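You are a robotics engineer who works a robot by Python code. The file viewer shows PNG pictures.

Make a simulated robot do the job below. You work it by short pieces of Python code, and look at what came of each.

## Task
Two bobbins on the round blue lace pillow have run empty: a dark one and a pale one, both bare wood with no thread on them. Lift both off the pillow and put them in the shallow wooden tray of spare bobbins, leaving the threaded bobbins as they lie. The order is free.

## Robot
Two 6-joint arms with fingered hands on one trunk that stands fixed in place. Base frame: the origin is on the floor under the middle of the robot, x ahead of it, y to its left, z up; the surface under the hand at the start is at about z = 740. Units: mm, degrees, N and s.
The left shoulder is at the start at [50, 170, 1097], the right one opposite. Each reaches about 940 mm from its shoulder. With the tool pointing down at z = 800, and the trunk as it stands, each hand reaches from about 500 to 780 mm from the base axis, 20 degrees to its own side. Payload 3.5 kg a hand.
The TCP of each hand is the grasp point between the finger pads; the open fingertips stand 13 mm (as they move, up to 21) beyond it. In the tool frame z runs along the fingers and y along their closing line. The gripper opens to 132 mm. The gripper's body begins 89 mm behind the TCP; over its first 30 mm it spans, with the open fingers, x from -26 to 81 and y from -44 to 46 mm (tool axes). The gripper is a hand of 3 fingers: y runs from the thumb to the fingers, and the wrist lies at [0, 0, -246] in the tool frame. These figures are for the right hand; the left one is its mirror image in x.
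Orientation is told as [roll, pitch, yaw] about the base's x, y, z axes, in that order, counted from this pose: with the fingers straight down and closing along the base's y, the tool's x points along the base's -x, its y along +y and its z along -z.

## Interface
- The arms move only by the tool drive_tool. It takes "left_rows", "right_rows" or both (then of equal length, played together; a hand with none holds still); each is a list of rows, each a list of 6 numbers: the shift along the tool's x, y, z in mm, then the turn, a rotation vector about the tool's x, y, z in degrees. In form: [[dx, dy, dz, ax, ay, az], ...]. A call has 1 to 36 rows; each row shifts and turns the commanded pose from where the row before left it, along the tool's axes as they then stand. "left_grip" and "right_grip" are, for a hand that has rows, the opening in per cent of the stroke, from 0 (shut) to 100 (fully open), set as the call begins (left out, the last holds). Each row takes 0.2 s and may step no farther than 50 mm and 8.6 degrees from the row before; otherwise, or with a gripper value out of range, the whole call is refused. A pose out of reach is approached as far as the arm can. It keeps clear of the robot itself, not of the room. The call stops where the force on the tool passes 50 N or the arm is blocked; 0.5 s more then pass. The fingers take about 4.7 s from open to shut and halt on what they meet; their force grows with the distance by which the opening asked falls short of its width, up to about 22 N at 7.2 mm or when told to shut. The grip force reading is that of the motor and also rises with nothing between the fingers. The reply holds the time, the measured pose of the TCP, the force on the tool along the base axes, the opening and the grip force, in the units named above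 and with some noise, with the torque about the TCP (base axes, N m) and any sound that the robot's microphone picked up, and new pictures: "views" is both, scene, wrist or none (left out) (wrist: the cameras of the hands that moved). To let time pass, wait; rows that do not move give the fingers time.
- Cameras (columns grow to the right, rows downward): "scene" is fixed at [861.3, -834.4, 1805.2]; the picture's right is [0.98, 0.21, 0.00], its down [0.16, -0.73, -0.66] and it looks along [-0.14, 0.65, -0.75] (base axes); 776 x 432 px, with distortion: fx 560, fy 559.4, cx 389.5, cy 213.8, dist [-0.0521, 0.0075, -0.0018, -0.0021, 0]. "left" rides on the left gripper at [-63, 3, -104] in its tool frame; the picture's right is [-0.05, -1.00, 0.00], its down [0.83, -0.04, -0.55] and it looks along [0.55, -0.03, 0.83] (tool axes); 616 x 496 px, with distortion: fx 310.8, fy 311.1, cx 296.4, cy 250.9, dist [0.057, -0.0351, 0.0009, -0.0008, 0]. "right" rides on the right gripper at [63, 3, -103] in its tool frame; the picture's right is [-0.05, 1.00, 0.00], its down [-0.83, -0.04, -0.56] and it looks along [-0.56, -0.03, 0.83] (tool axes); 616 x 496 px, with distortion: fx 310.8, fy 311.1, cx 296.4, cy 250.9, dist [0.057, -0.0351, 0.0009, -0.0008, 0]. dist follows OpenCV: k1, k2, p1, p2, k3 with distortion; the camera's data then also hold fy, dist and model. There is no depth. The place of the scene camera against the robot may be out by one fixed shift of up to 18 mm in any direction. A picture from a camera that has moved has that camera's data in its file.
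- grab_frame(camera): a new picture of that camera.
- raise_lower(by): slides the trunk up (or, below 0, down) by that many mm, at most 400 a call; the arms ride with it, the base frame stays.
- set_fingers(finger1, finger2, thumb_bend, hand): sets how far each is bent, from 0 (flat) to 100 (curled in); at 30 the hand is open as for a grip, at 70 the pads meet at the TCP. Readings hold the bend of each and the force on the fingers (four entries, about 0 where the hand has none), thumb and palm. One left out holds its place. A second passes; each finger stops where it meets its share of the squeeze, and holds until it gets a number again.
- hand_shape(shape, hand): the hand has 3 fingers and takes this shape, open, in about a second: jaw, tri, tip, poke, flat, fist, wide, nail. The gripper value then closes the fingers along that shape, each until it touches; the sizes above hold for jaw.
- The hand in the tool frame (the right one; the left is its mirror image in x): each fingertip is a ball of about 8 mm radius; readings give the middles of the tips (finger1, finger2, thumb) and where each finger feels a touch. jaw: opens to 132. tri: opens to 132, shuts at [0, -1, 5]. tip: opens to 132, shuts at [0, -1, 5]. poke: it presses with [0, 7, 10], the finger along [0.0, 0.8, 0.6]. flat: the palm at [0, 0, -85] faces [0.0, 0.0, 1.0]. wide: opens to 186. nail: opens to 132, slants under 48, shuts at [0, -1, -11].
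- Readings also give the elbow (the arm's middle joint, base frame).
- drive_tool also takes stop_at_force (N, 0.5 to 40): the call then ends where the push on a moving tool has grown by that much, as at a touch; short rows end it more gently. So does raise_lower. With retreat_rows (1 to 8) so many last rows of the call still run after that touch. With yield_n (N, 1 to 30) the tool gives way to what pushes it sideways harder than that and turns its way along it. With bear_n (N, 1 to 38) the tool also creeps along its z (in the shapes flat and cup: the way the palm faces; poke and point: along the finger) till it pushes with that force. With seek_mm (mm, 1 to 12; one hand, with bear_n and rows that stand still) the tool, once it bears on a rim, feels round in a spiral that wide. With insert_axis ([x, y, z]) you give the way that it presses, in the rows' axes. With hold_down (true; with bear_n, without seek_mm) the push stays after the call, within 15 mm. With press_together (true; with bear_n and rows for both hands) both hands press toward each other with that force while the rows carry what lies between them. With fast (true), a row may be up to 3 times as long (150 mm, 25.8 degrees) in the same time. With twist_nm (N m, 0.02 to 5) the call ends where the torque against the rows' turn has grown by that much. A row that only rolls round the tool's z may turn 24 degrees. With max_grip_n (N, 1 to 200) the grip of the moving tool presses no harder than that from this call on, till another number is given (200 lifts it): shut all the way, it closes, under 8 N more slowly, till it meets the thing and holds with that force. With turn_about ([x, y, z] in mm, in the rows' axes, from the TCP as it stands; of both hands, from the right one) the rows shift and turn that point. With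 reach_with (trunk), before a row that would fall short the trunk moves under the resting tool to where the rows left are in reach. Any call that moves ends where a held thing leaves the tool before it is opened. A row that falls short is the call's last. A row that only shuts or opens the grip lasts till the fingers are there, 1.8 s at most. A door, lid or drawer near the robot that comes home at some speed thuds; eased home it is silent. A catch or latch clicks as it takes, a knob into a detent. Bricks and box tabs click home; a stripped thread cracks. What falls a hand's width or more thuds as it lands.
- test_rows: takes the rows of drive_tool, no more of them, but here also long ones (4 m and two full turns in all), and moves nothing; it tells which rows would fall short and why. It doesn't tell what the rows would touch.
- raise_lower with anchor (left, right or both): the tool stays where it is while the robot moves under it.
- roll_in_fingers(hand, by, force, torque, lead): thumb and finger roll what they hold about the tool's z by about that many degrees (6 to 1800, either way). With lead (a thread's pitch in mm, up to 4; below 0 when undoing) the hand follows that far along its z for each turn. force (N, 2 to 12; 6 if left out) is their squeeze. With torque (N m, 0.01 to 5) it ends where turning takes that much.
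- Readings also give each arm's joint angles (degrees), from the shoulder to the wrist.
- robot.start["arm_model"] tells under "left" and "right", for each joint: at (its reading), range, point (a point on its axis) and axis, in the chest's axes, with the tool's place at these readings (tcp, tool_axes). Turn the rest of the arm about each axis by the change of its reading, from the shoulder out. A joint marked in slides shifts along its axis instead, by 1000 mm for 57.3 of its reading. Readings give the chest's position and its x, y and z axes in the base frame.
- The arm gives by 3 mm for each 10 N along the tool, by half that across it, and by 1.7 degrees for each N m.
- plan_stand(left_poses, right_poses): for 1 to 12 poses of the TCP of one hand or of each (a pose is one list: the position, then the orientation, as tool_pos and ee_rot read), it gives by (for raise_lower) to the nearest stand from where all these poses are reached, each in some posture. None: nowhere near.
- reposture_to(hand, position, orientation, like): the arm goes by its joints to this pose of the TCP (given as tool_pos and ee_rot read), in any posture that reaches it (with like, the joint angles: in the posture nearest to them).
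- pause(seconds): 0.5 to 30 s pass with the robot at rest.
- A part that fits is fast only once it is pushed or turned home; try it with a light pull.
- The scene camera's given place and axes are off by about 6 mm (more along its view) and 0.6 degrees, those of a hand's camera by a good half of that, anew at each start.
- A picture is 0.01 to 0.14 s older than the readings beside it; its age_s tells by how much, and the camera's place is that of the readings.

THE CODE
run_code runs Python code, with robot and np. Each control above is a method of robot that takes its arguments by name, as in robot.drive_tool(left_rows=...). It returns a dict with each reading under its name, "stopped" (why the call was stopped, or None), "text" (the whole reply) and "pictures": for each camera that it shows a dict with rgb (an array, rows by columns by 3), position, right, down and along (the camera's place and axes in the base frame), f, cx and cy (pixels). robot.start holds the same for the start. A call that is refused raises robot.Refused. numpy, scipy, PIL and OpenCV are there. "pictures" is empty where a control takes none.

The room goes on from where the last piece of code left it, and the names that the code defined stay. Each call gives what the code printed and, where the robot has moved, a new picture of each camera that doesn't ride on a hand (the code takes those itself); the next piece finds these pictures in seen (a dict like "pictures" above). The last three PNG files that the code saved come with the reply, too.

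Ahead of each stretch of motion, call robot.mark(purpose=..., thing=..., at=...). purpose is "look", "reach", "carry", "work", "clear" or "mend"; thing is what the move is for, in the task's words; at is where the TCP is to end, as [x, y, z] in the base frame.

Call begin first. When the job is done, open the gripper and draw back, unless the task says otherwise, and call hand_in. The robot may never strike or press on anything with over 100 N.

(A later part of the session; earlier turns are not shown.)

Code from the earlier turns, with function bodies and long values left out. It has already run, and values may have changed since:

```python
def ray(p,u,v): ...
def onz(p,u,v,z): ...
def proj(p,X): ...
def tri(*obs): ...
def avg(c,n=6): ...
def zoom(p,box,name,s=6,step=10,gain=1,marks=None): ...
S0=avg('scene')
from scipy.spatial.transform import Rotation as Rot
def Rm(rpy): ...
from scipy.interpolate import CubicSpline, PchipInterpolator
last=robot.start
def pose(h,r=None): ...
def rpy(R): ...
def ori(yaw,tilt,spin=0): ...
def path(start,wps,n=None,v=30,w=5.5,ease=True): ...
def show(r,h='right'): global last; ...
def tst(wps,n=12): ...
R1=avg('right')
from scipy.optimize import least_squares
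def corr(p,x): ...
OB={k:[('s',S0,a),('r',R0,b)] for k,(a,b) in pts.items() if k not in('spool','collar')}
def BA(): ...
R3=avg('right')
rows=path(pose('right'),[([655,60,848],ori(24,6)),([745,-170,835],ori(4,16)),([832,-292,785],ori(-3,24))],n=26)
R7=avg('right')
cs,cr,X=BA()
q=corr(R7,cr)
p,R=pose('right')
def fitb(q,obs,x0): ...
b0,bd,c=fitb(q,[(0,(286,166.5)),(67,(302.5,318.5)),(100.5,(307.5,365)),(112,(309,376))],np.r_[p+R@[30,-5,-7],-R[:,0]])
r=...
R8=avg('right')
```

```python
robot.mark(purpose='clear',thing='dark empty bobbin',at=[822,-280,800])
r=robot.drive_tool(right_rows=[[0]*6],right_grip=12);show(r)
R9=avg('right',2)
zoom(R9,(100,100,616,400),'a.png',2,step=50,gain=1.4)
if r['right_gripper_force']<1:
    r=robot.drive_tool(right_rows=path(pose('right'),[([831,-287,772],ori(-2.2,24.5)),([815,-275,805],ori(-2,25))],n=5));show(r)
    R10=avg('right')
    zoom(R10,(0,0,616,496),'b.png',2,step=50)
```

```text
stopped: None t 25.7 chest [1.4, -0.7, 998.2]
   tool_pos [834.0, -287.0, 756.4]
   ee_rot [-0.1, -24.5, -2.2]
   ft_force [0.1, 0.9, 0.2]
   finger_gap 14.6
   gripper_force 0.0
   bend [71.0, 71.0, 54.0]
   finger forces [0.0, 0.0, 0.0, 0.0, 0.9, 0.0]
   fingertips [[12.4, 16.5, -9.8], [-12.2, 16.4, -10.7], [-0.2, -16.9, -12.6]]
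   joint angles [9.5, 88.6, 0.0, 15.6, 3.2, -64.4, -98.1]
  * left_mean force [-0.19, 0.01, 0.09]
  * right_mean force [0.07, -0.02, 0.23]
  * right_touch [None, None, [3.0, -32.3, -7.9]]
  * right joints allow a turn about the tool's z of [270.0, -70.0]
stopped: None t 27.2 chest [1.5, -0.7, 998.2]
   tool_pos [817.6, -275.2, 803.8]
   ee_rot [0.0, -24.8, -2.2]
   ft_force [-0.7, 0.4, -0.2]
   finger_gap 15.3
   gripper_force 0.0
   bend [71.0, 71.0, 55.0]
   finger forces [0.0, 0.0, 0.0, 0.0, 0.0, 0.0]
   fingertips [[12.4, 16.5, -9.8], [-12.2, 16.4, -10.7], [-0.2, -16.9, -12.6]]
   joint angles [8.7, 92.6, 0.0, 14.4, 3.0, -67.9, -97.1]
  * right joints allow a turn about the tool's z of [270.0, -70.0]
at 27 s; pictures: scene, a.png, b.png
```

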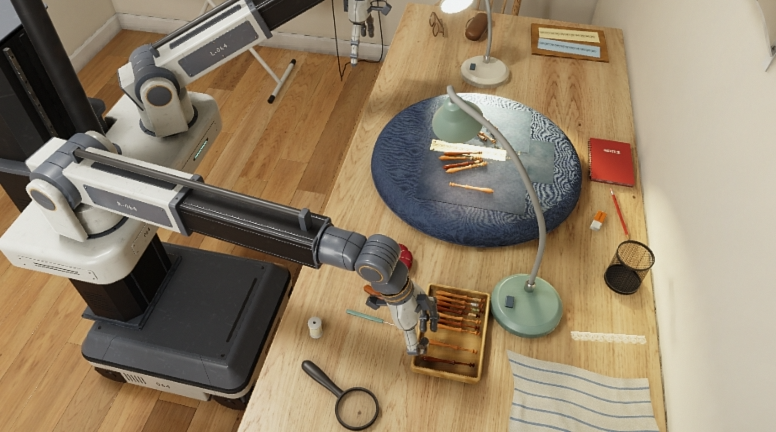

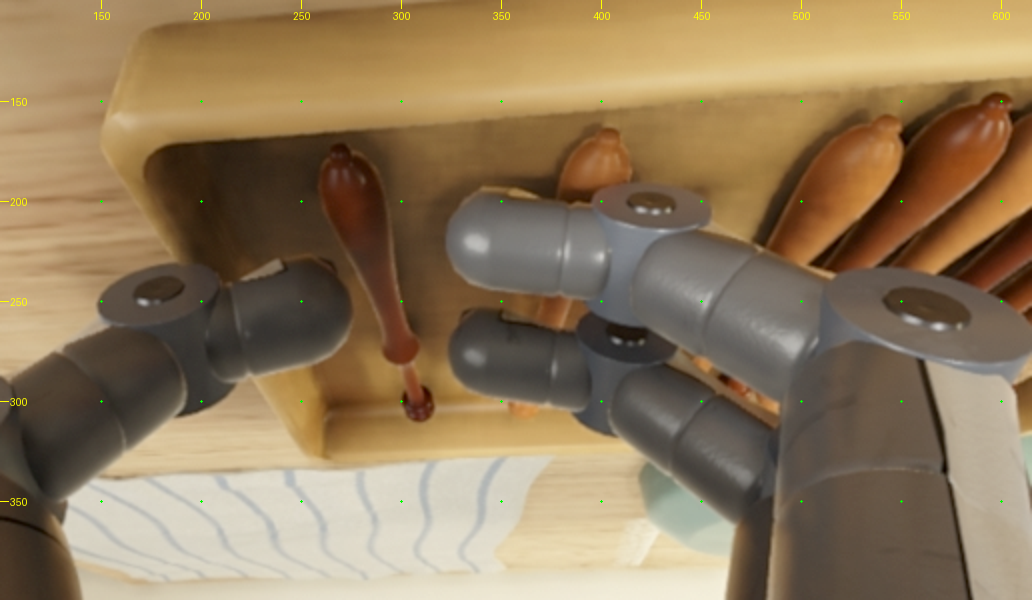

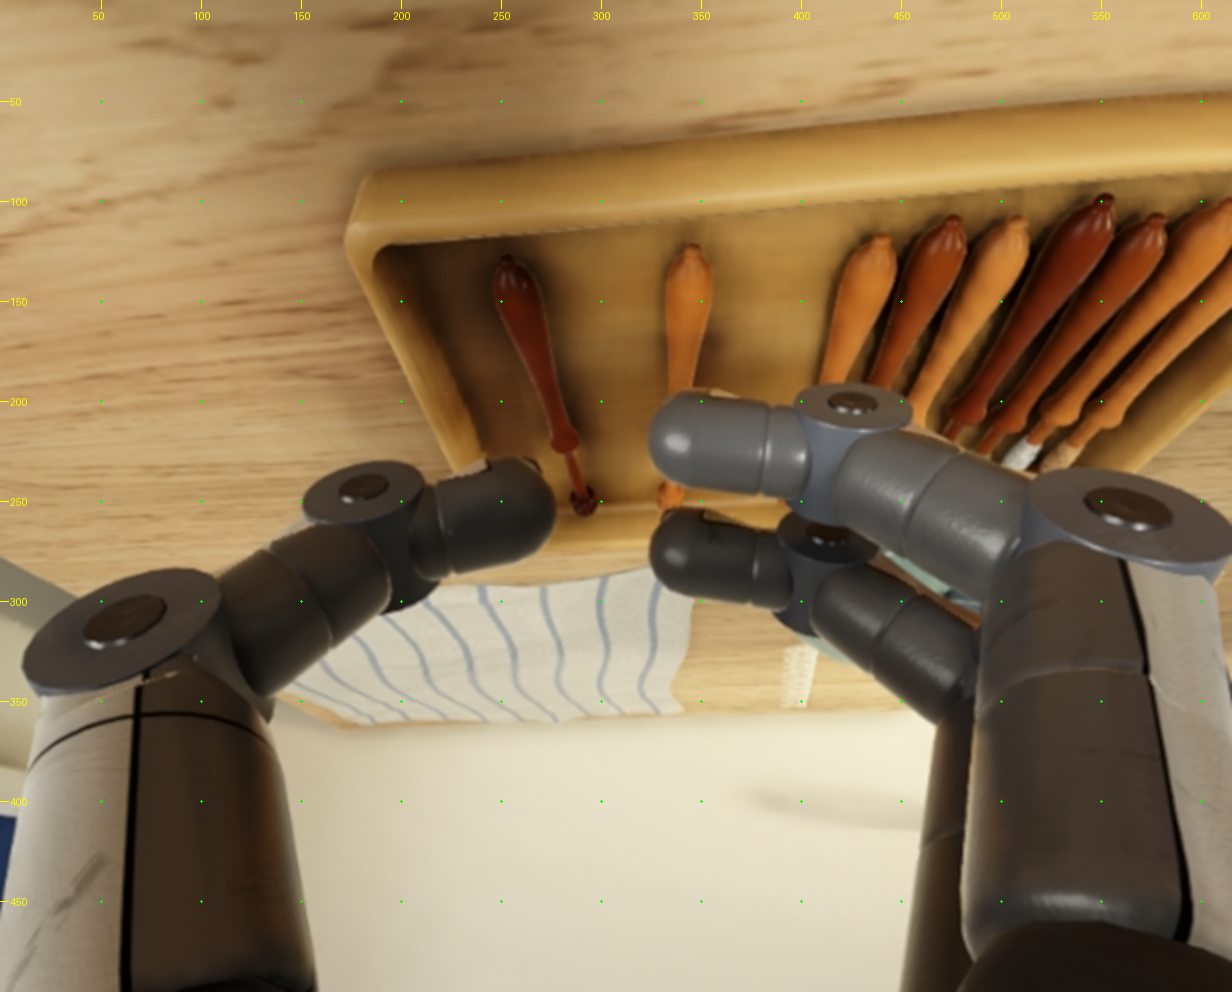

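```python
q=corr(S0,cs)
edge=[(370.7,162),(372,150),(380,133),(400,111.5),(420,101),(440,95),(460,92.5),(490,94),(510,99.5),(530,108),(550,121),(376,190),(386,205),(400,219),(420,230.5),(440,240),(460,245.5),(485,247.5),(510,245),(530,240),(555,227)]
for z in (770,785):
    E=np.array([onz(q,u,v,z)[:2] for u,v in edge])
    s=least_squares(lambda x:np.linalg.norm(E-x[:2],axis=1)-x[2],[840,280,280]);print(z,s.x,np.abs(s.fun).max())
C=s.x[:2]
for k in ['dtail','dcollar','phead','ptail','cc']: print(k,np.linalg.norm(X[k][:2]-C))
print('threaded tails',[onz(q,u,v,808) for u,v in [(445,171),(442,167.5),(438,157.5),(444,153)]])
# trailer model of the slide
def trail(H):
    b=np.array([890,148.8])
    t=np.r_[0,np.cumsum(np.linalg.norm(np.diff(H,axis=0),axis=1))]
    for h in PchipInterpolator(t,H)(np.linspace(0,t[-1],300)):
        d=b-h;b=h+d/np.linalg.norm(d)*81
    d/=np.linalg.norm(d);g=h+d*64
    print('len',t[-1].round(),'az',np.degrees(np.arctan2(d[1],d[0])).round(1),'grip',g,'reach',np.linalg.norm(g-[51,-168]).round(),'r head',np.linalg.norm(h-11*d-C).round(),'r bulb',np.linalg.norm(b-C).round())
for H in ([[809,150.4],[720,151],[615,175]],[[809,150.4],[720,155],[612,195]],[[809,150.4],[720,150],[620,150]],[[809,150.4],[720,158],[610,210]]): trail(np.array(H))
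```

```text
770 [852.81 291.98 290.94] 9.66073877171334
785 [852.78 275.69 286.69] 9.519749816977765
dtail 270.44583360033226
dcollar 215.2645340281577
phead 138.8504030921477
ptail 136.91354254479458
cc 228.37212135692275
threaded tails [array([777.25, 193.9 , 808.  ]), array([767.95, 204.83, 808.  ]), array([752.34, 239.3 , 808.  ]), array([764.98, 259.55, 808.  ])]
len 197.0 az -11.0 grip [677.82 162.74] reach 709.0 r head 267.0 r bulb 196.0
len 204.0 az -18.0 grip [672.85 175.17] reach 710.0 r head 263.0 r bulb 195.0
len 189.0 az -0.1 grip [684.   149.92] reach 708.0 r head 274.0 r bulb 197.0
len 211.0 az -23.0 grip [668.9  184.96] reach 712.0 r head 260.0 r bulb 194.0
at 27 s; pictures: none, as the robot has not moved
```

```python
Rd=ori(0,38,35);fk=np.array([6.3,-0.1,4.5])
def fork(x,y,z,R=Rd): return (np.array([x,y,z])-R@fk,R)
T=fork(819,150.3,833)
wps=[([790,-90,855],ori(0,31,14)),([800,100,860],ori(0,37,32)),T]
print(robot.test_rows(right_rows=path(pose('right'),wps+[fork(819,150.3,806)],n=22))['text'])
robot.mark(purpose='reach',thing='pale empty bobbin',at=[820,147,815])
show(robot.hand_shape(shape='jaw',hand='right'))
r=robot.drive_tool(right_rows=path(pose('right'),wps,n=22),right_grip=1,max_grip_n=200);show(r)
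R11=avg('right');p,R=pose('right')
zoom(R11,(0,0,616,496),'a.png',2,step=50,marks=proj(corr(R11,cr),[X['phead'],X['ptail']]+list(p+np.array(last['right_fingertips'])@R.T)))
print(p+np.array(last['right_fingertips'])@R.T)
```

```text
every row is in reach
right fingertips at the last pose, as now bent (base frame): [[812.0, 167.0, 822.0], [826.0, 153.0, 834.0], [803.0, 133.0, 817.0]]
stopped: None t 28.1 chest [1.5, -0.7, 998.2]
   tool_pos [817.6, -275.5, 803.7]
   ee_rot [0.0, -24.8, -2.2]
   ft_force [-0.3, 1.5, 0.1]
   finger_gap 128.6
   gripper_force 0.0
   bend [33.0, 33.0, 31.0]
   finger forces [0.0, 0.0, 0.0, 0.0, 0.0, 0.0]
   fingertips [[11.6, 67.9, 6.0], [-11.0, 67.8, 5.7], [-0.2, -73.8, 4.8]]
   joint angles [8.8, 92.6, 0.0, 14.4, 3.0, -67.9, -97.1]
stopped: None t 33.0 chest [1.4, -0.2, 998.2]
   tool_pos [817.8, 146.7, 839.8]
   ee_rot [23.8, -30.2, -41.1]
   ft_force [0.4, -0.2, -0.1]
   finger_gap 9.0
   gripper_force 0.1
   bend [66.0, 71.0, 66.0]
   finger forces [0.1, 0.0, 0.0, 0.0, 0.0, 0.1]
   fingertips [[11.0, 14.0, 4.8], [-12.5, 5.2, 5.8], [0.1, -16.8, 4.4]]
   joint angles [-27.1, 93.2, 0.0, 15.7, -18.8, -59.9, -23.6]
  * right joints allow a turn about the tool's z of [190.0, -150.0]
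[[819.85 164.48 835.35]
 [831.82 143.89 843.31]
 [812.89 132.94 830.41]]
at 33 s; pictures: scene, a.png
```

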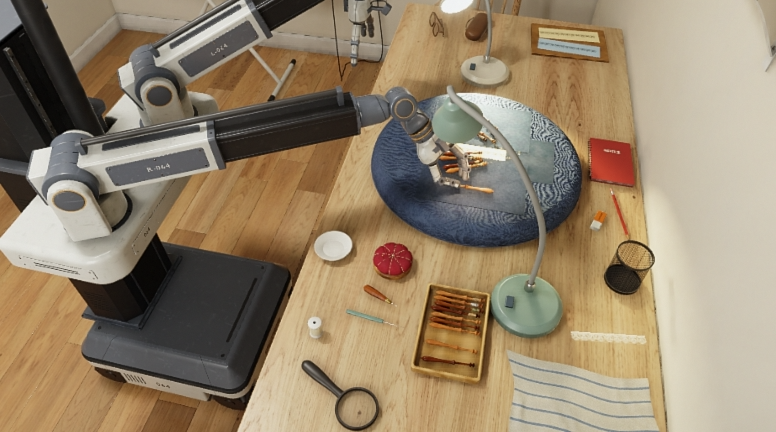

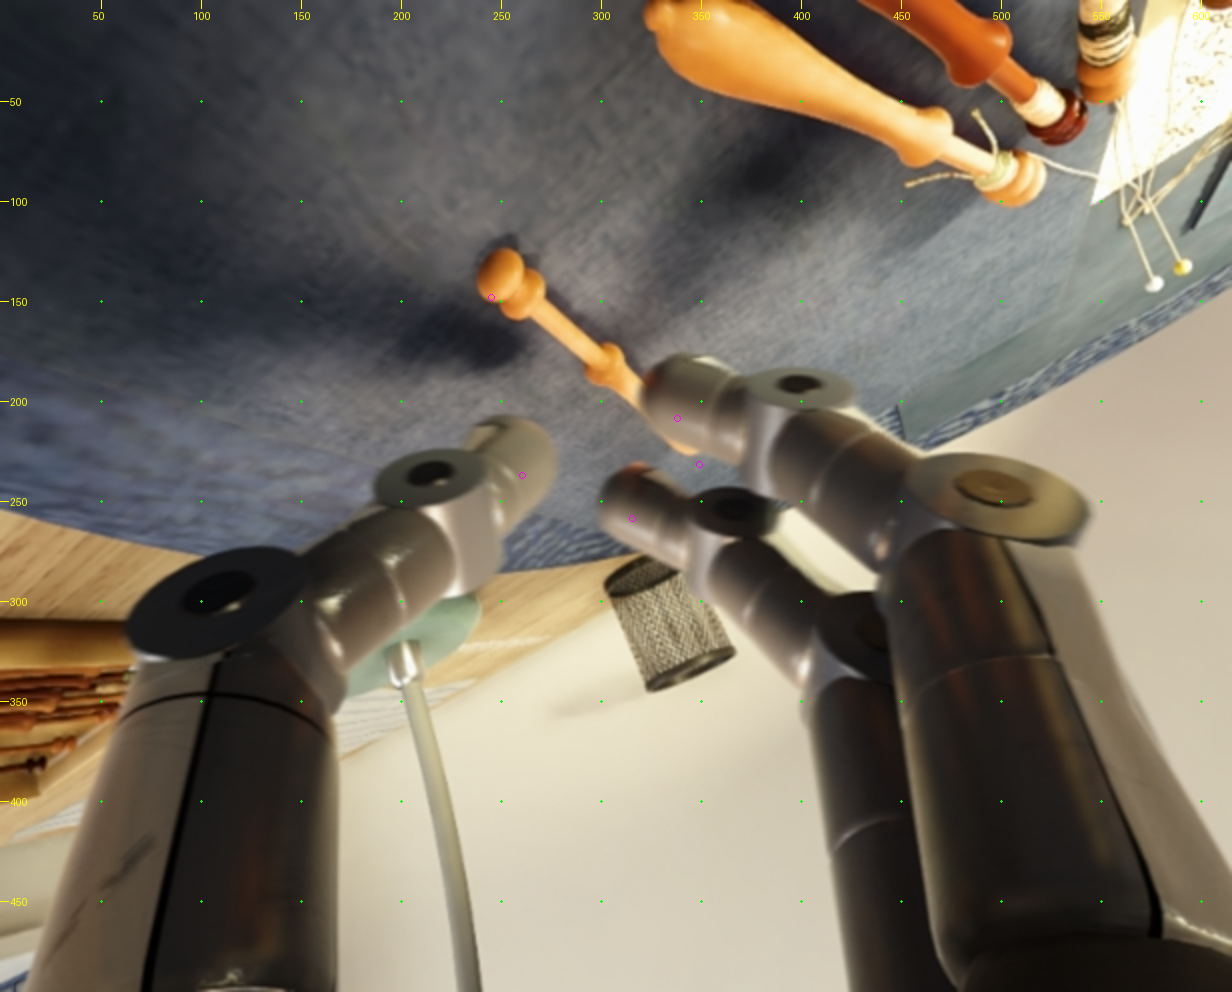

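```python
R12=avg('right')
print(R12['position'],R11['position'])
zoom(R12,(200,100,400,300),'a.png',5,step=10,gain=1.2,marks=proj(corr(R12,cr),list(p+np.array(last['right_fingertips'])@R.T)))
```

```text
[713.  186.2 890.3] [713.   186.27 890.3 ]
at 33 s; pictures: a.png
```

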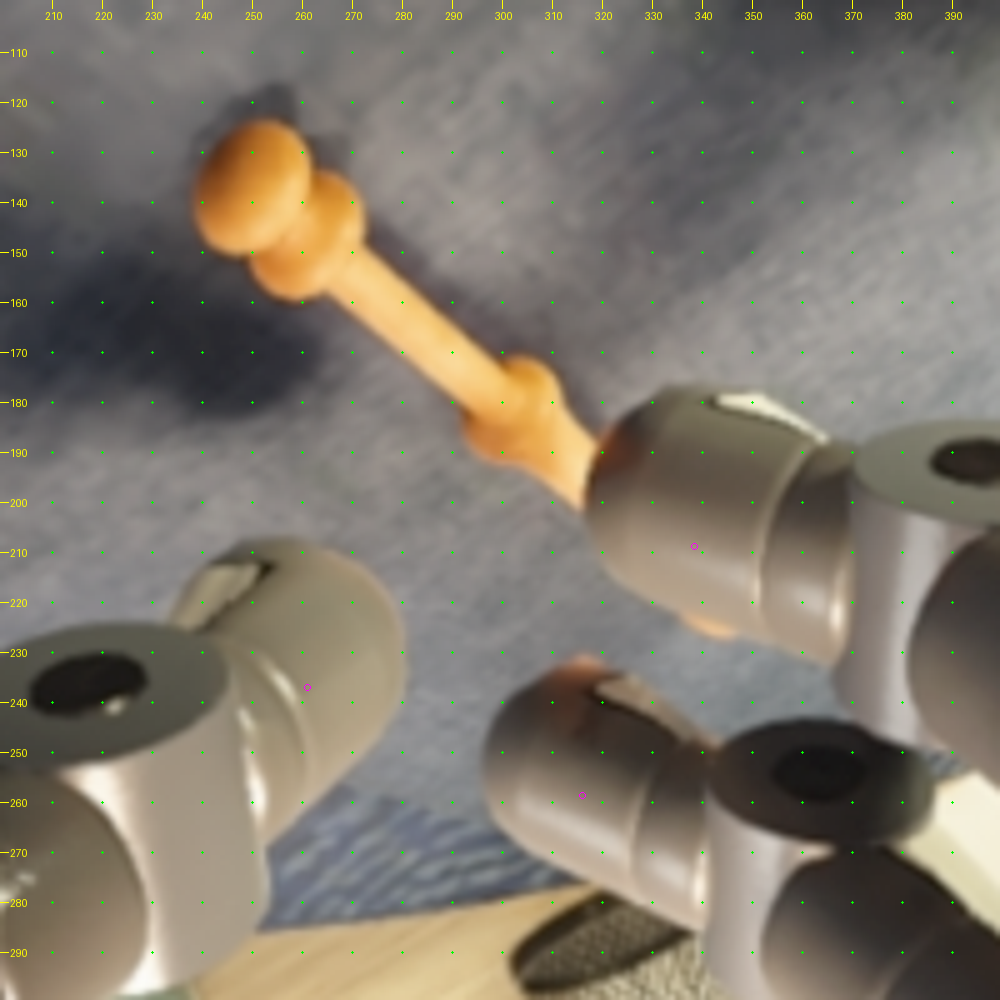

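```python
OB['pcollar']=[('r',R12,(302,181.5)),('r',R1,(295,349)),('s',S0,(466,186.2))]
OB['pbead']=[('r',R12,(250,137)),('r',R1,(309,329.3)),('s',S0,(449.8,183.4))]
OB['pinw']=[('r',R12,(577,141)),('r',R1,(354.5,424))]
OB['piny']=[('r',R12,(591,132.5)),('r',R1,(360,424.5))]
cs,cr,X=BA()
q=corr(R12,cr)
for z in (803,805,807): print(z,onz(q,250,137,z),onz(q,261,146.5,z),onz(q,302,181.5,z))
def ontool(q,uv,x,p,R):
    o,d=ray(q,*uv);o=(o-p)@R;d=d@R;return o+d*(x-o[0])/d[0]
print(ontool(q,(338,199),12,p,R),ontool(q,(258,230),0,p,R),ontool(q,(315,251),-12,p,R))
```

```text
38.24515521514351 [[-4.09 -2.2  16.54 -0.21  0.1   0.04]
 [-1.45  0.51  4.88  0.09 -0.04 -0.32]
 [ 1.05 -0.38 -1.4   0.09  0.12  0.07]]
tray near-left [ 792.71 -116.66  753.75]
tray far-left [ 924.34 -116.63  757.43]
tray far-right [ 924.77 -319.41  757.16]
tray near-right [ 793.41 -320.68  759.18]
switch [ 970.57 -133.84  769.73]
lone tail [ 808.26 -253.94  749.75]
lone head [ 915.73 -253.44  748.79]
pincushion [697.9  -70.26 774.88]
cloth [ 976.03 -232.69  738.59]
dtail [588.68 222.09 805.37]
dcollar [638.37 268.25 806.1 ]
dneck [663.2  291.2  805.67]
dhead [671.86 299.29 804.25]
phead [793.18 152.47 806.89]
ptail [904.44 150.37 808.32]
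cc [717.44  94.14 800.78]
card1 [726.32 272.79 799.95]
card2 [725.44 316.86 799.96]
pcollar [836.54 152.7  805.25]
pbead [795.83 153.34 805.44]
pinw [971.69 296.85 813.63]
piny [969.   304.31 814.14]
803 [797.92 152.5  803.  ] [804.93 152.38 803.  ] [839.36 151.93 803.  ]
805 [796.02 153.22 805.  ] [802.86 153.11 805.  ] [836.48 152.66 805.  ]
807 [794.11 153.94 807.  ] [800.79 153.83 807.  ] [833.6  153.39 807.  ]
[12.   14.77 10.54] [  0.   -17.48  10.17] [-12.     5.63  11.17]
at 33 s; pictures: none, as the robot has not moved
```

```python
robot.mark(purpose='reach',thing='pale empty bobbin',at=[820,150,817])
r=robot.drive_tool(right_rows=path(pose('right'),[fork(820,153.5,817)],n=4));show(r)
r=robot.set_fingers(finger1=69,finger2=64,thumb_bend=69,hand='right');show(r)
R13=avg('right');p,R=pose('right')
print(p+np.array(last['right_fingertips'])@R.T)
zoom(R13,(200,120,400,320),'a.png',5,step=10,gain=1.2,marks=proj(corr(R13,cr),[X['pbead'],X['pcollar']]+list(p+np.array(last['right_fingertips'])@R.T)))
```

```text
stopped: None t 34.8 chest [1.4, -0.2, 998.2]
   tool_pos [821.9, 150.5, 824.3]
   ee_rot [24.6, -30.2, -41.9]
   ft_force [0.0, 0.9, -0.5]
   finger_gap 0.0
   gripper_force 2.7
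   bend [72.0, 72.0, 71.0]
   finger forces [0.0, 0.0, 0.0, 0.1, 0.1, 0.0]
   fingertips [[11.7, 4.4, 3.7], [-12.2, 2.8, 4.0], [0.9, -5.4, 3.3]]
   joint angles [-27.2, 91.9, 0.0, 15.8, -19.2, -58.3, -22.2]
  * right joints allow a turn about the tool's z of [190.0, -150.0]
stopped: None t 35.9 chest [1.4, -0.2, 998.2]
   tool_pos [821.9, 150.5, 824.3]
   ee_rot [24.6, -30.2, -41.9]
   ft_force [-0.2, -0.2, 0.0]
   finger_gap 8.3
   gripper_force 0.1
   bend [69.0, 64.0, 69.0]
   finger forces [0.0, 0.0, 0.0, 0.0, 0.0, 0.0]
   fingertips [[11.6, 10.5, 4.3], [-11.6, 17.0, 5.6], [-0.1, -10.8, 4.3]]
   joint angles [-27.2, 91.9, 0.0, 15.8, -19.2, -58.3, -22.2]
  * left_mean force [-0.17, -0.02, 0.23]
  * right_mean force [-0.24, 0.01, 0.04]
[[821.84 165.79 818.86]
 [840.5  157.71 831.85]
 [819.75 141.64 817.09]]
at 36 s; pictures: scene, a.png
```

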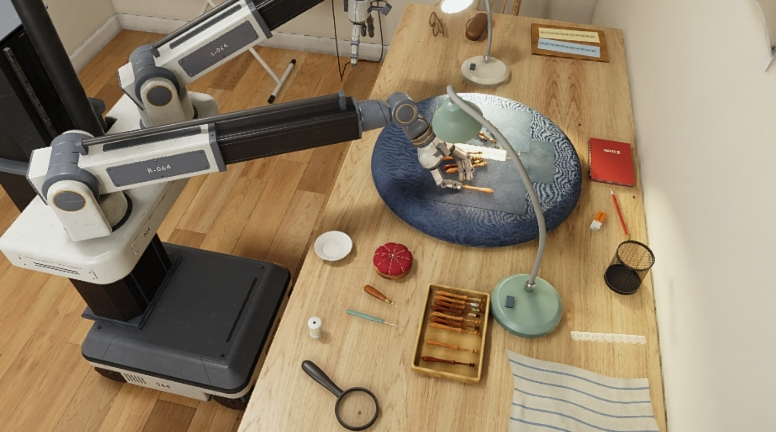

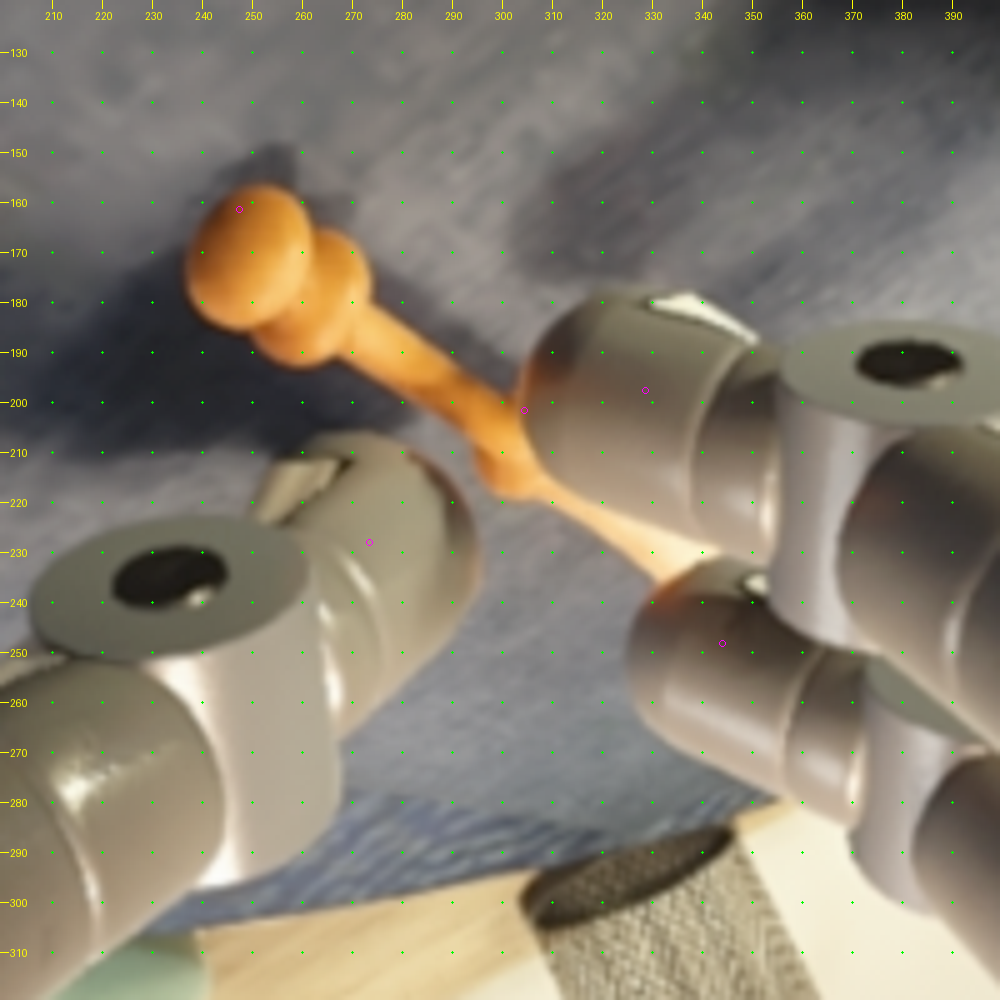

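```python
q=corr(R13,cr)
print((np.array(R13['position'])-p)@R,np.array(R13['along'])@R)
for z in (803,805,807,809): print(z,onz(q,249.5,171,z),onz(q,305,209,z),np.linalg.norm(onz(q,249.5,171,z)-onz(q,305,209,z)))
print(tri((q,249.5,171),(corr(R12,cr),250,137)),tri((q,305,209),(corr(R12,cr),302,181.5)))
for uv,x in [((326,200),11.6),((272,230),0)]:
    t=ontool(q,uv,x,p,R);print(t,p+R@t)
```

```text
[  61.9     3.35 -104.77] [-0.55 -0.03  0.83]
803 [802.57 149.66 803.  ] [846.02 148.65 803.  ] 43.47043233512224
805 [800.33 150.66 805.  ] [842.57 149.67 805.  ] 42.257657403699255
807 [798.09 151.66 807.  ] [839.12 150.7  807.  ] 41.044882472276264
809 [795.85 152.65 809.  ] [835.67 151.72 809.  ] 39.83210754085328
(array([775.7, 161.2, 826.6]), [0.4, 0.4]) (array([806.4, 160.4, 825.9]), [0.1, 0.1])
[11.6   9.38  2.38] [820.14 164.87 819.97]
[  0.   -11.24   2.68] [818.48 141.33 818.15]
at 36 s; pictures: none, as the robot has not moved
```

```python
p,R=pose('right')
r=robot.drive_tool(right_rows=path((p,R),[(p+[-0.5,-1.3,-3],R),(p+[-1,-1.5,-10.5],R)],n=10,ease=False),stop_at_force=2);show(r)
R14=avg('right');p,R=pose('right')
print(p+np.array(last['right_fingertips'])@R.T)
zoom(R14,(200,120,400,320),'a.png',5,step=10,gain=1.2,marks=proj(corr(R14,cr),[X['pbead'],X['pcollar']]+list(p+np.array(last['right_fingertips'])@R.T)))
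```

```text
stopped: stopped in row 8 (right hand): the force on the tool changed by as much as was asked; the commanded pose now lies on the row's line, as far along as the tool got t 38.0 chest [1.4, -0.2, 998.2]
   tool_pos [822.7, 148.4, 821.1]
   ee_rot [24.6, -30.2, -41.9]
   ft_force [-0.1, 0.4, 1.3]
   finger_gap 8.7
   gripper_force 0.0
   bend [69.0, 64.0, 68.0]
   finger forces [0.0, 0.1, 0.0, 0.0, 0.0, 0.1]
   fingertips [[11.6, 10.5, 4.3], [-11.6, 18.3, 4.7], [-0.1, -10.8, 4.3]]
   joint angles [-27.2, 91.4, 0.0, 15.8, -19.2, -57.9, -22.1]
  * right joints allow a turn about the tool's z of [190.0, -150.0]
  * stopped in row 8 (right hand) the force on the tool changed by as much as was asked; the commanded pose now lies on the row's line, as far along as the tool got
[[822.64 163.69 815.66]
 [841.33 156.67 829.83]
 [820.55 139.54 813.89]]
at 38 s; pictures: scene, a.png
```

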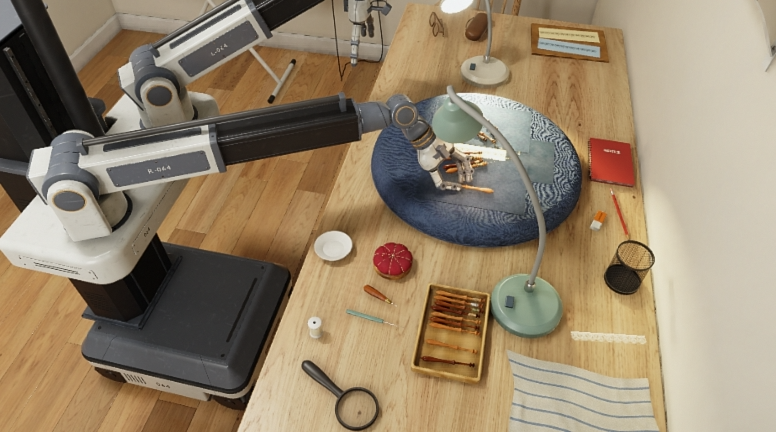

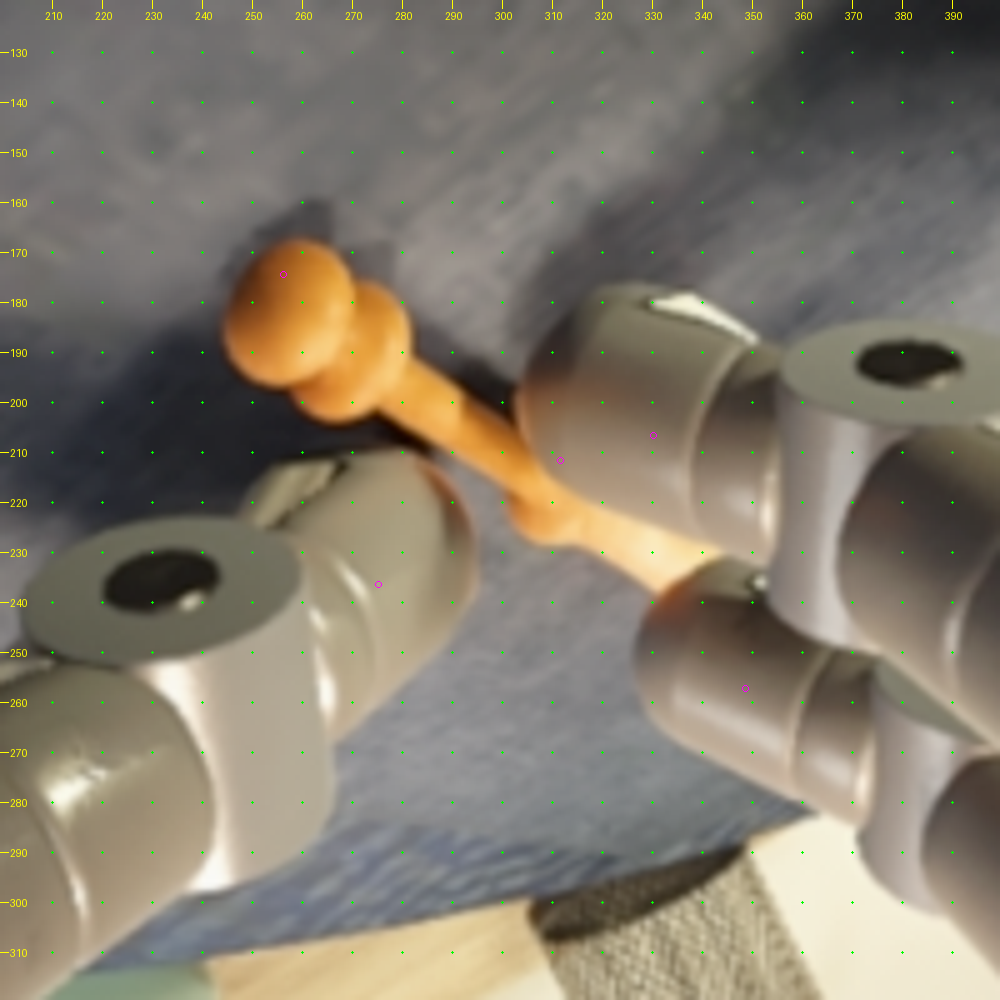

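```python
robot.mark(purpose='work',thing='pale empty bobbin',at=[612,170,820])
r=robot.set_fingers(finger1=70,thumb_bend=70,hand='right');show(r)
p,R=pose('right')
r=robot.drive_tool(right_rows=path((p,R),[(p+[-45,0,0],R)],n=7));show(r)
R15=avg('right');p,R=pose('right')
print(p+np.array(last['right_fingertips'])@R.T)
zoom(R15,(200,120,400,320),'a.png',5,step=10,gain=1.2)
```

```text
stopped: None t 38.8 chest [1.4, -0.2, 998.2]
   tool_pos [822.7, 148.2, 821.0]
   ee_rot [24.6, -30.2, -41.9]
   ft_force [0.4, 0.3, 0.2]
   finger_gap 5.3
   gripper_force 0.2
   bend [70.0, 64.0, 70.0]
   finger forces [0.1, 0.1, 0.1, 0.1, 0.0, 0.1]
   fingertips [[11.9, 7.9, 5.3], [-11.6, 18.3, 4.7], [0.4, -8.8, 3.7]]
   joint angles [-27.2, 91.4, 0.0, 15.8, -19.2, -57.9, -22.1]
  * left_mean force [0.07, -0.28, -0.22]
  * right_mean force [-0.19, -0.03, 0.09]
stopped: None t 40.6 chest [1.3, -0.2, 998.2]
   tool_pos [776.9, 150.8, 819.3]
   ee_rot [24.6, -30.2, -42.1]
   ft_force [-0.8, 0.3, -0.2]
   finger_gap 5.2
   gripper_force 0.1
   bend [70.0, 64.0, 70.0]
   finger forces [0.1, 0.0, 0.1, 0.0, 0.0, 0.1]
   fingertips [[11.9, 7.9, 5.3], [-11.6, 18.3, 4.7], [0.4, -8.8, 3.7]]
   joint angles [-29.0, 91.5, 0.0, 13.5, -20.3, -58.5, -20.1]
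  * right joints allow a turn about the tool's z of [190.0, -150.0]
[[776.13 164.15 811.99]
 [795.56 159.   828.03]
 [774.93 143.87 813.03]]
at 41 s; pictures: scene, a.png
```

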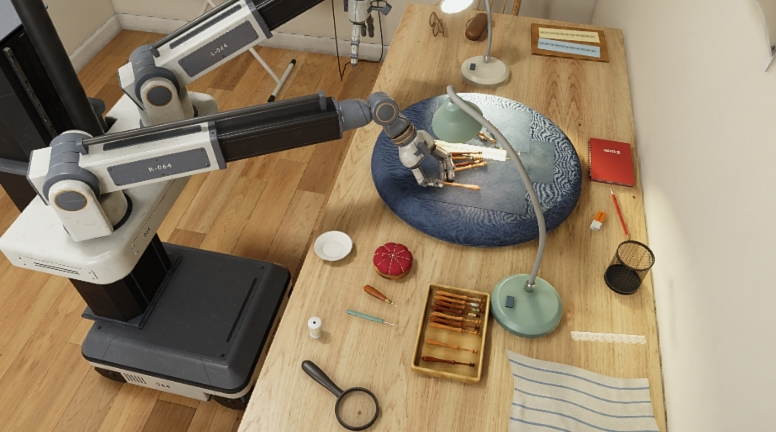

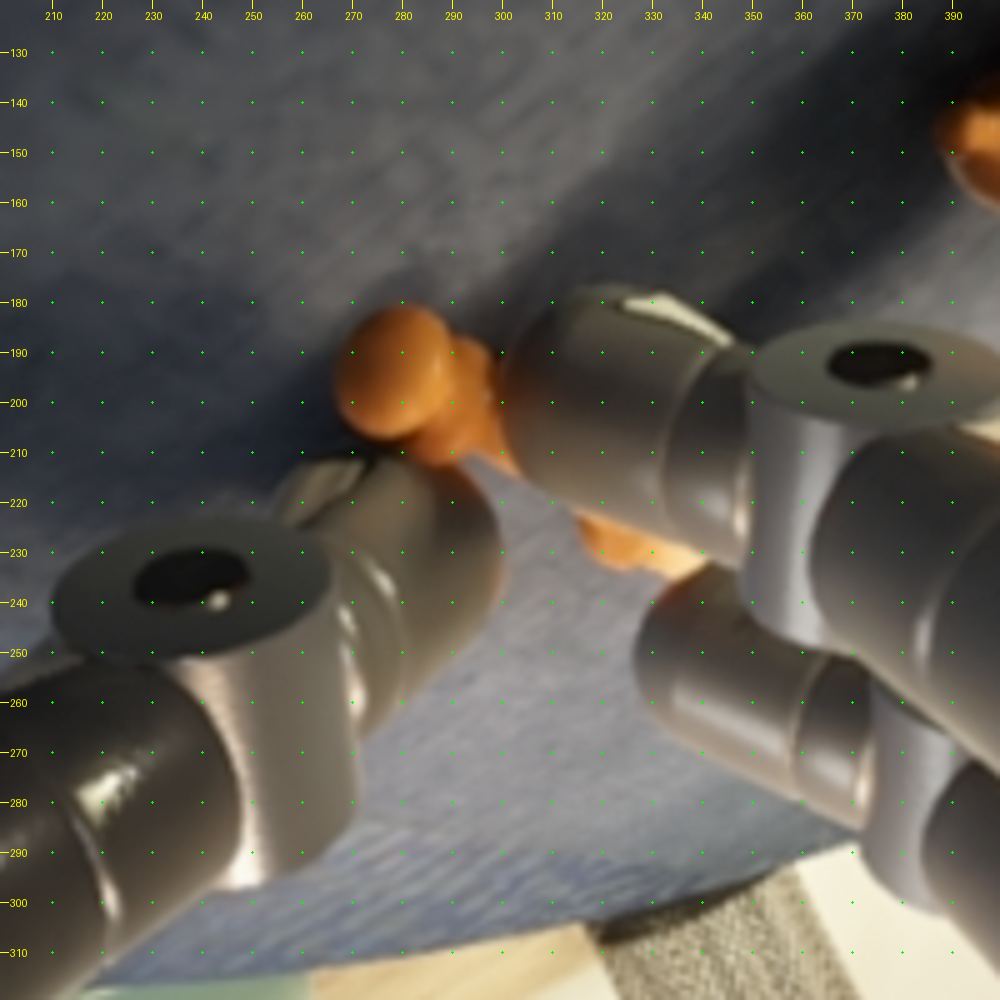

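```python
p,R=pose('right')
r=robot.drive_tool(right_rows=path((p,R),[(p+[-60,1,-0.3],R),(p+[-163,23,-1.3],Rot.from_euler('z',-8,degrees=True).as_matrix()@R)],n=18));show(r)
R16=avg('right');p,R=pose('right')
print(p+np.array(last['right_fingertips'])@R.T)
zoom(R16,(0,0,616,496),'a.png',2,step=50,gain=1.3)
S16=avg('scene');zoom(S16,(340,100,540,250),'b.png',6,gain=1.3)
```

```text
stopped: None t 45.3 chest [1.2, -0.2, 998.2]
   tool_pos [613.5, 171.6, 819.7]
   ee_rot [24.5, -30.4, -49.9]
   ft_force [0.2, 0.6, 0.0]
   finger_gap 5.9
   gripper_force 0.0
   bend [70.0, 64.0, 70.0]
   finger forces [0.0, 0.1, 0.0, 0.1, 0.1, 0.1]
   fingertips [[12.0, 8.0, 6.2], [-11.6, 18.3, 4.7], [0.4, -8.8, 3.7]]
   joint angles [-41.3, 91.6, 0.0, 7.4, -30.5, -67.4, 0.4]
  * right joints allow a turn about the tool's z of [170.0, -170.0]
[[615.13 184.96 811.62]
 [633.09 177.21 828.43]
 [610.61 164.98 813.45]]
at 45 s; pictures: scene, a.png, b.png
```

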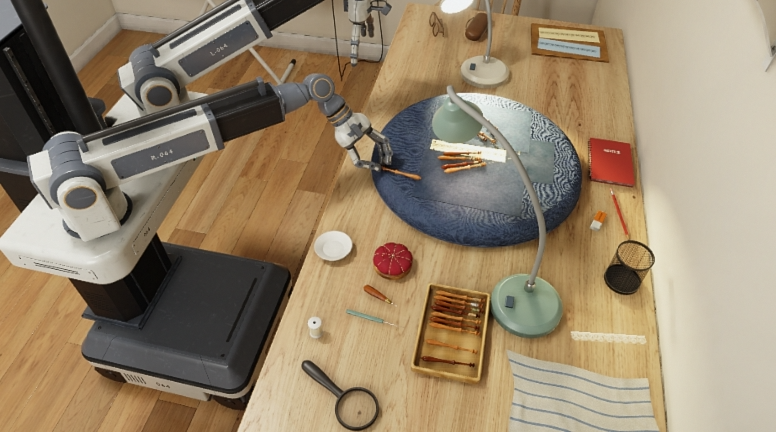

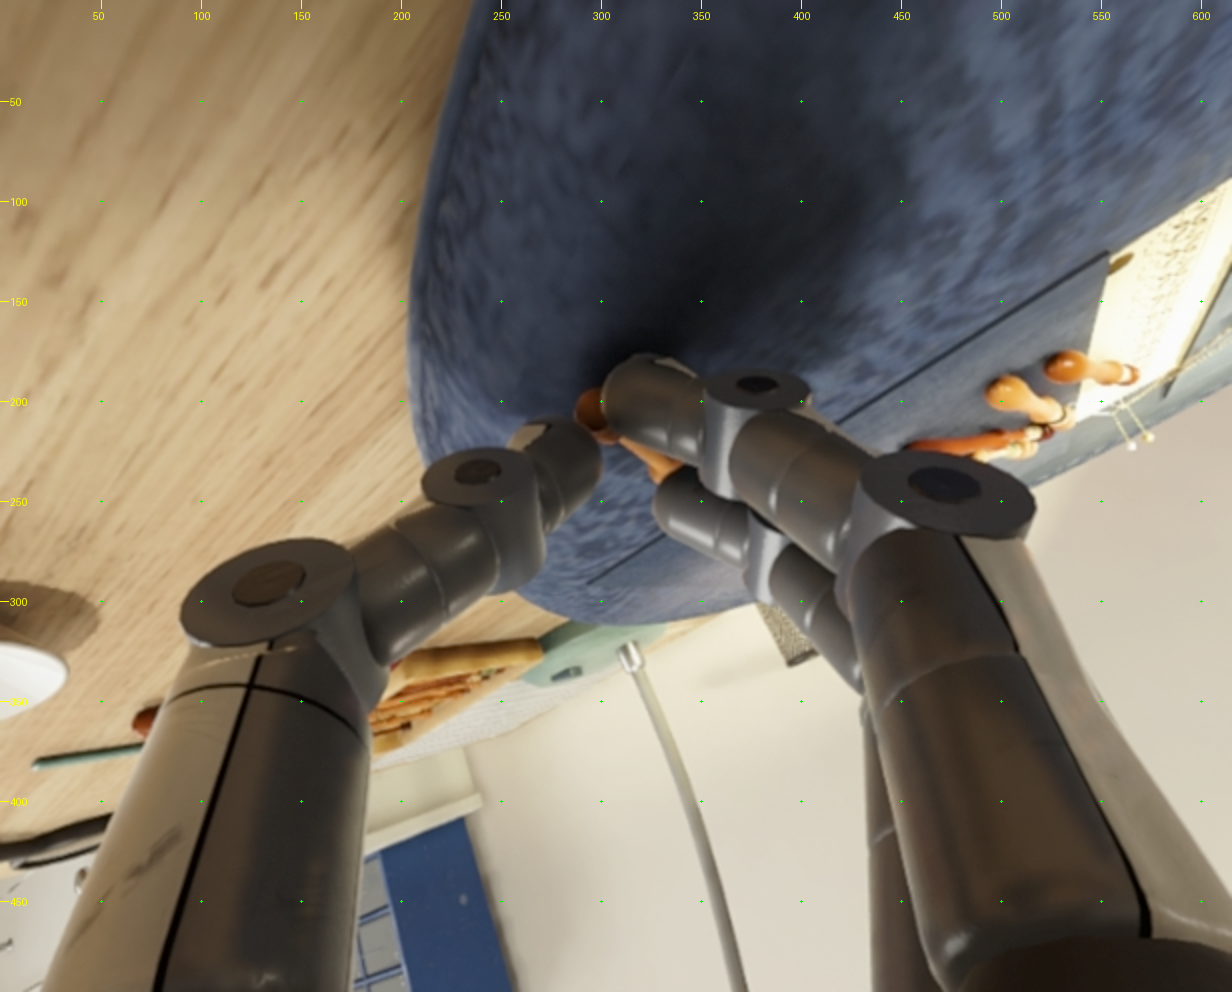

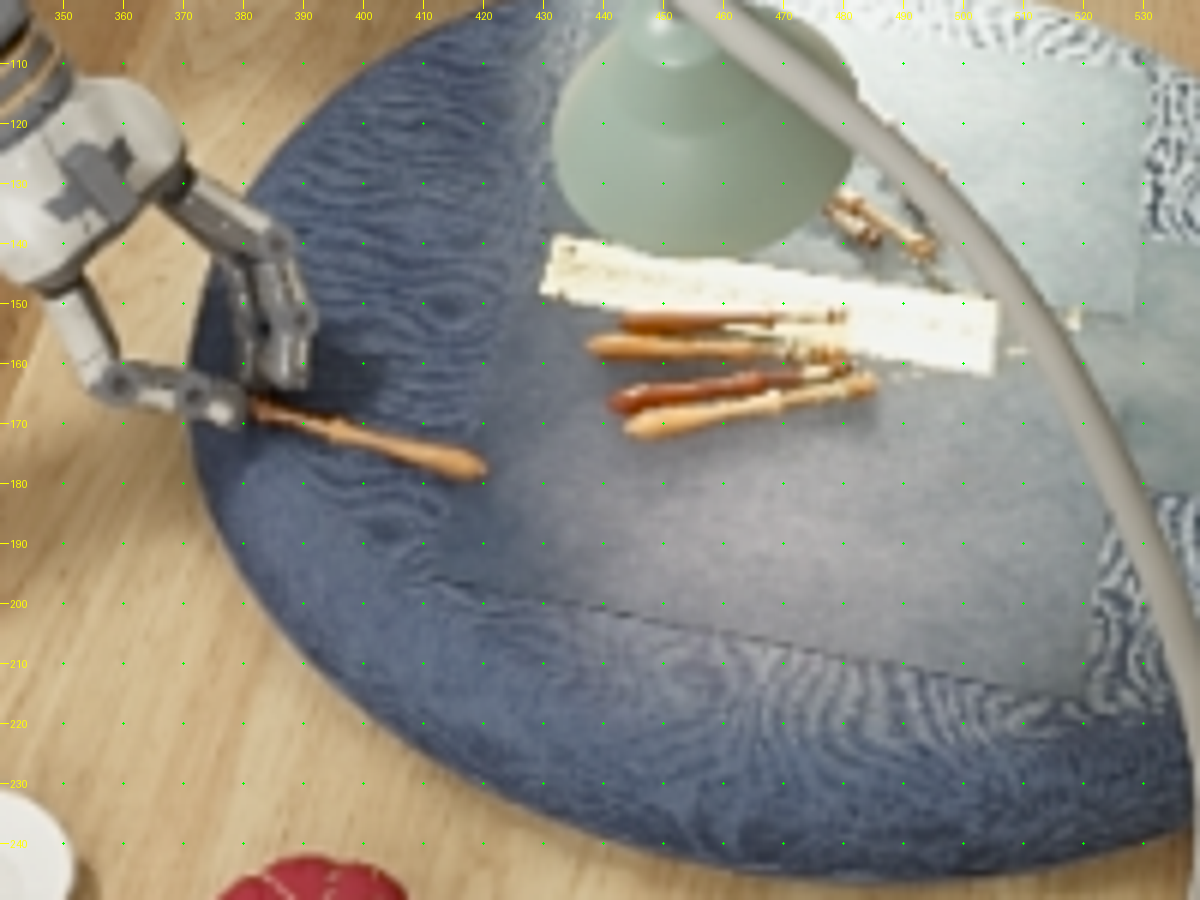

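```python
q=corr(S16,cs)
tl=onz(q,420.7,177.8,806);co=onz(q,395.3,171.3,806);d=(tl-co)/np.linalg.norm(tl-co);az=np.degrees(np.arctan2(d[1],d[0]))
print(tl,co,az)
for s in (30,34,40): print(s,tl-s*d,np.linalg.norm((tl-s*d)[:2]-[51,-168]))
print([onz(q,*uv,801) for uv in [(414,197),(412,196),(523,214.5),(520.5,215.5)]])
print(onz(q,375.3,152.6,806),onz(q,466,186.2,806))
def lean(az,tilt,toward): return Rot.from_rotvec(tilt*np.array([np.sin(np.radians(toward)),-np.cos(np.radians(toward)),0]),degrees=True).as_matrix()@ori(az,0)
G=tl-32*d
for tilt,tw in [(4,28),(5,28),(5,45),(6,50),(7,55),(8,60)]:
    Rg=lean(az,tilt,tw);W=np.r_[G[:2],797]-246*Rg[:,2]
    print(tilt,tw,rpy(Rg),np.linalg.norm(W-[51,-168,997]).round(1),robot.test_rows(right_rows=path(pose('right'),[([650,165,850],Rg),([G[0],G[1],825],Rg),([G[0],G[1],797],Rg)],n=14))['text'][:100])
```

```text
[722.61 157.69 806.  ] [656.1  166.81 806.  ] -7.808077553375823
30 [692.89 161.77 806.  ] 721.6421138535019
34 [688.93 162.31 806.  ] 718.3691580932048
40 [682.98 163.13 806.  ] 713.4736207586258
[array([717.59,  94.48, 801.  ]), array([712.23,  96.71, 801.  ]), array([980.44,  93.66, 801.  ]), array([974.8 ,  89.23, 801.  ])]
[591.16 223.6  806.  ] [836.65 152.76 806.  ]
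4 28 [ 2.34 -3.24 -7.87] 704.3 right hand would fall short: row 12 (row 12: joint 3 at its end (1 is at the shoulder); short by 17.
5 28 [ 2.93 -4.05 -7.91] 700.0 right hand would fall short: row 12 (row 12: joint 3 at its end (1 is at the shoulder); short by 10.
5 45 [ 3.99 -3.02 -7.91] 701.1 right hand would fall short: row 12 (row 12: joint 3 at its end (1 is at the shoulder); short by 11.
6 50 [ 5.08 -3.19 -7.95] 697.8 right hand would fall short: row 12 (row 12: joint 3 at its end (1 is at the shoulder); short by 7.0
7 55 [ 6.23 -3.19 -7.98] 695.0 every row is in reach
right fingertips at the last pose, as now bent (base frame): [[680.0, 173.0, 7
8 60 [ 7.41 -3.01 -8.  ] 692.8 every row is in reach
right fingertips at the last pose, as now bent (base frame): [[680.0, 173.0, 7
at 45 s; pictures: scene
```

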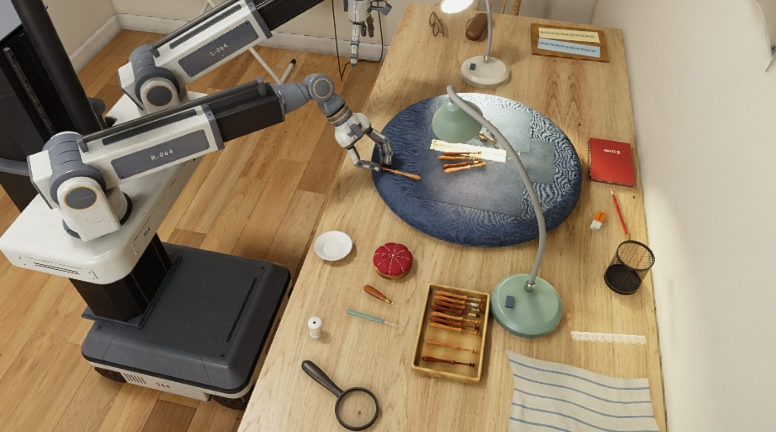

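```python
G=tl-36*d;Rg=lean(az,5.8,42)
robot.mark(purpose='reach',thing='pale empty bobbin',at=[float(G[0]),float(G[1]),797])
p,R=pose('right')
rows=path((p,R),[(p+[0,0,18],R),([668,163,846],Rg)],n=12)
print(robot.test_rows(right_rows=rows)['text'][:100])
r=robot.drive_tool(right_rows=rows);show(r)
show(robot.hand_shape(shape='nail',hand='right'))
R17=avg('right');p,R=pose('right')
zoom(R17,(0,0,616,496),'a.png',2,step=50,gain=1.3,marks=proj(corr(R17,cr),[tl,co]))
```

```text
every row is in reach
right fingertips at the last pose, as now bent (base frame): [[658.0, 174.0, 8
stopped: None t 48.0 chest [1.5, -0.2, 998.2]
   tool_pos [667.0, 163.2, 845.5]
   ee_rot [4.7, -3.4, -8.0]
   ft_force [-1.0, 0.0, 0.0]
   finger_gap 5.9
   gripper_force 0.0
   bend [70.0, 64.0, 70.0]
   finger forces [0.0, 0.1, 0.0, 0.1, 0.0, 0.0]
   fingertips [[12.0, 8.0, 6.2], [-11.6, 18.3, 4.7], [0.4, -8.8, 3.7]]
   joint angles [-27.7, 97.8, 0.0, 15.1, 1.8, -92.2, -54.2]
  * right joints allow a turn about the tool's z of [220.0, -110.0]
stopped: None t 48.9 chest [1.4, -0.2, 998.2]
   tool_pos [666.5, 163.2, 845.5]
   ee_rot [4.8, -3.5, -8.1]
   ft_force [0.8, -0.3, 0.0]
   finger_gap 130.4
   gripper_force 0.1
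   bend [33.0, 33.0, 32.0]
   finger forces [0.1, 0.0, 0.0, 0.0, 0.1, 0.0]
   fingertips [[11.7, 68.0, 7.0], [-11.9, 68.9, 6.8], [-0.2, -70.9, 5.3]]
   joint angles [-27.7, 97.8, 0.0, 15.0, 1.8, -92.1, -54.1]
at 49 s; pictures: scene, a.png
```

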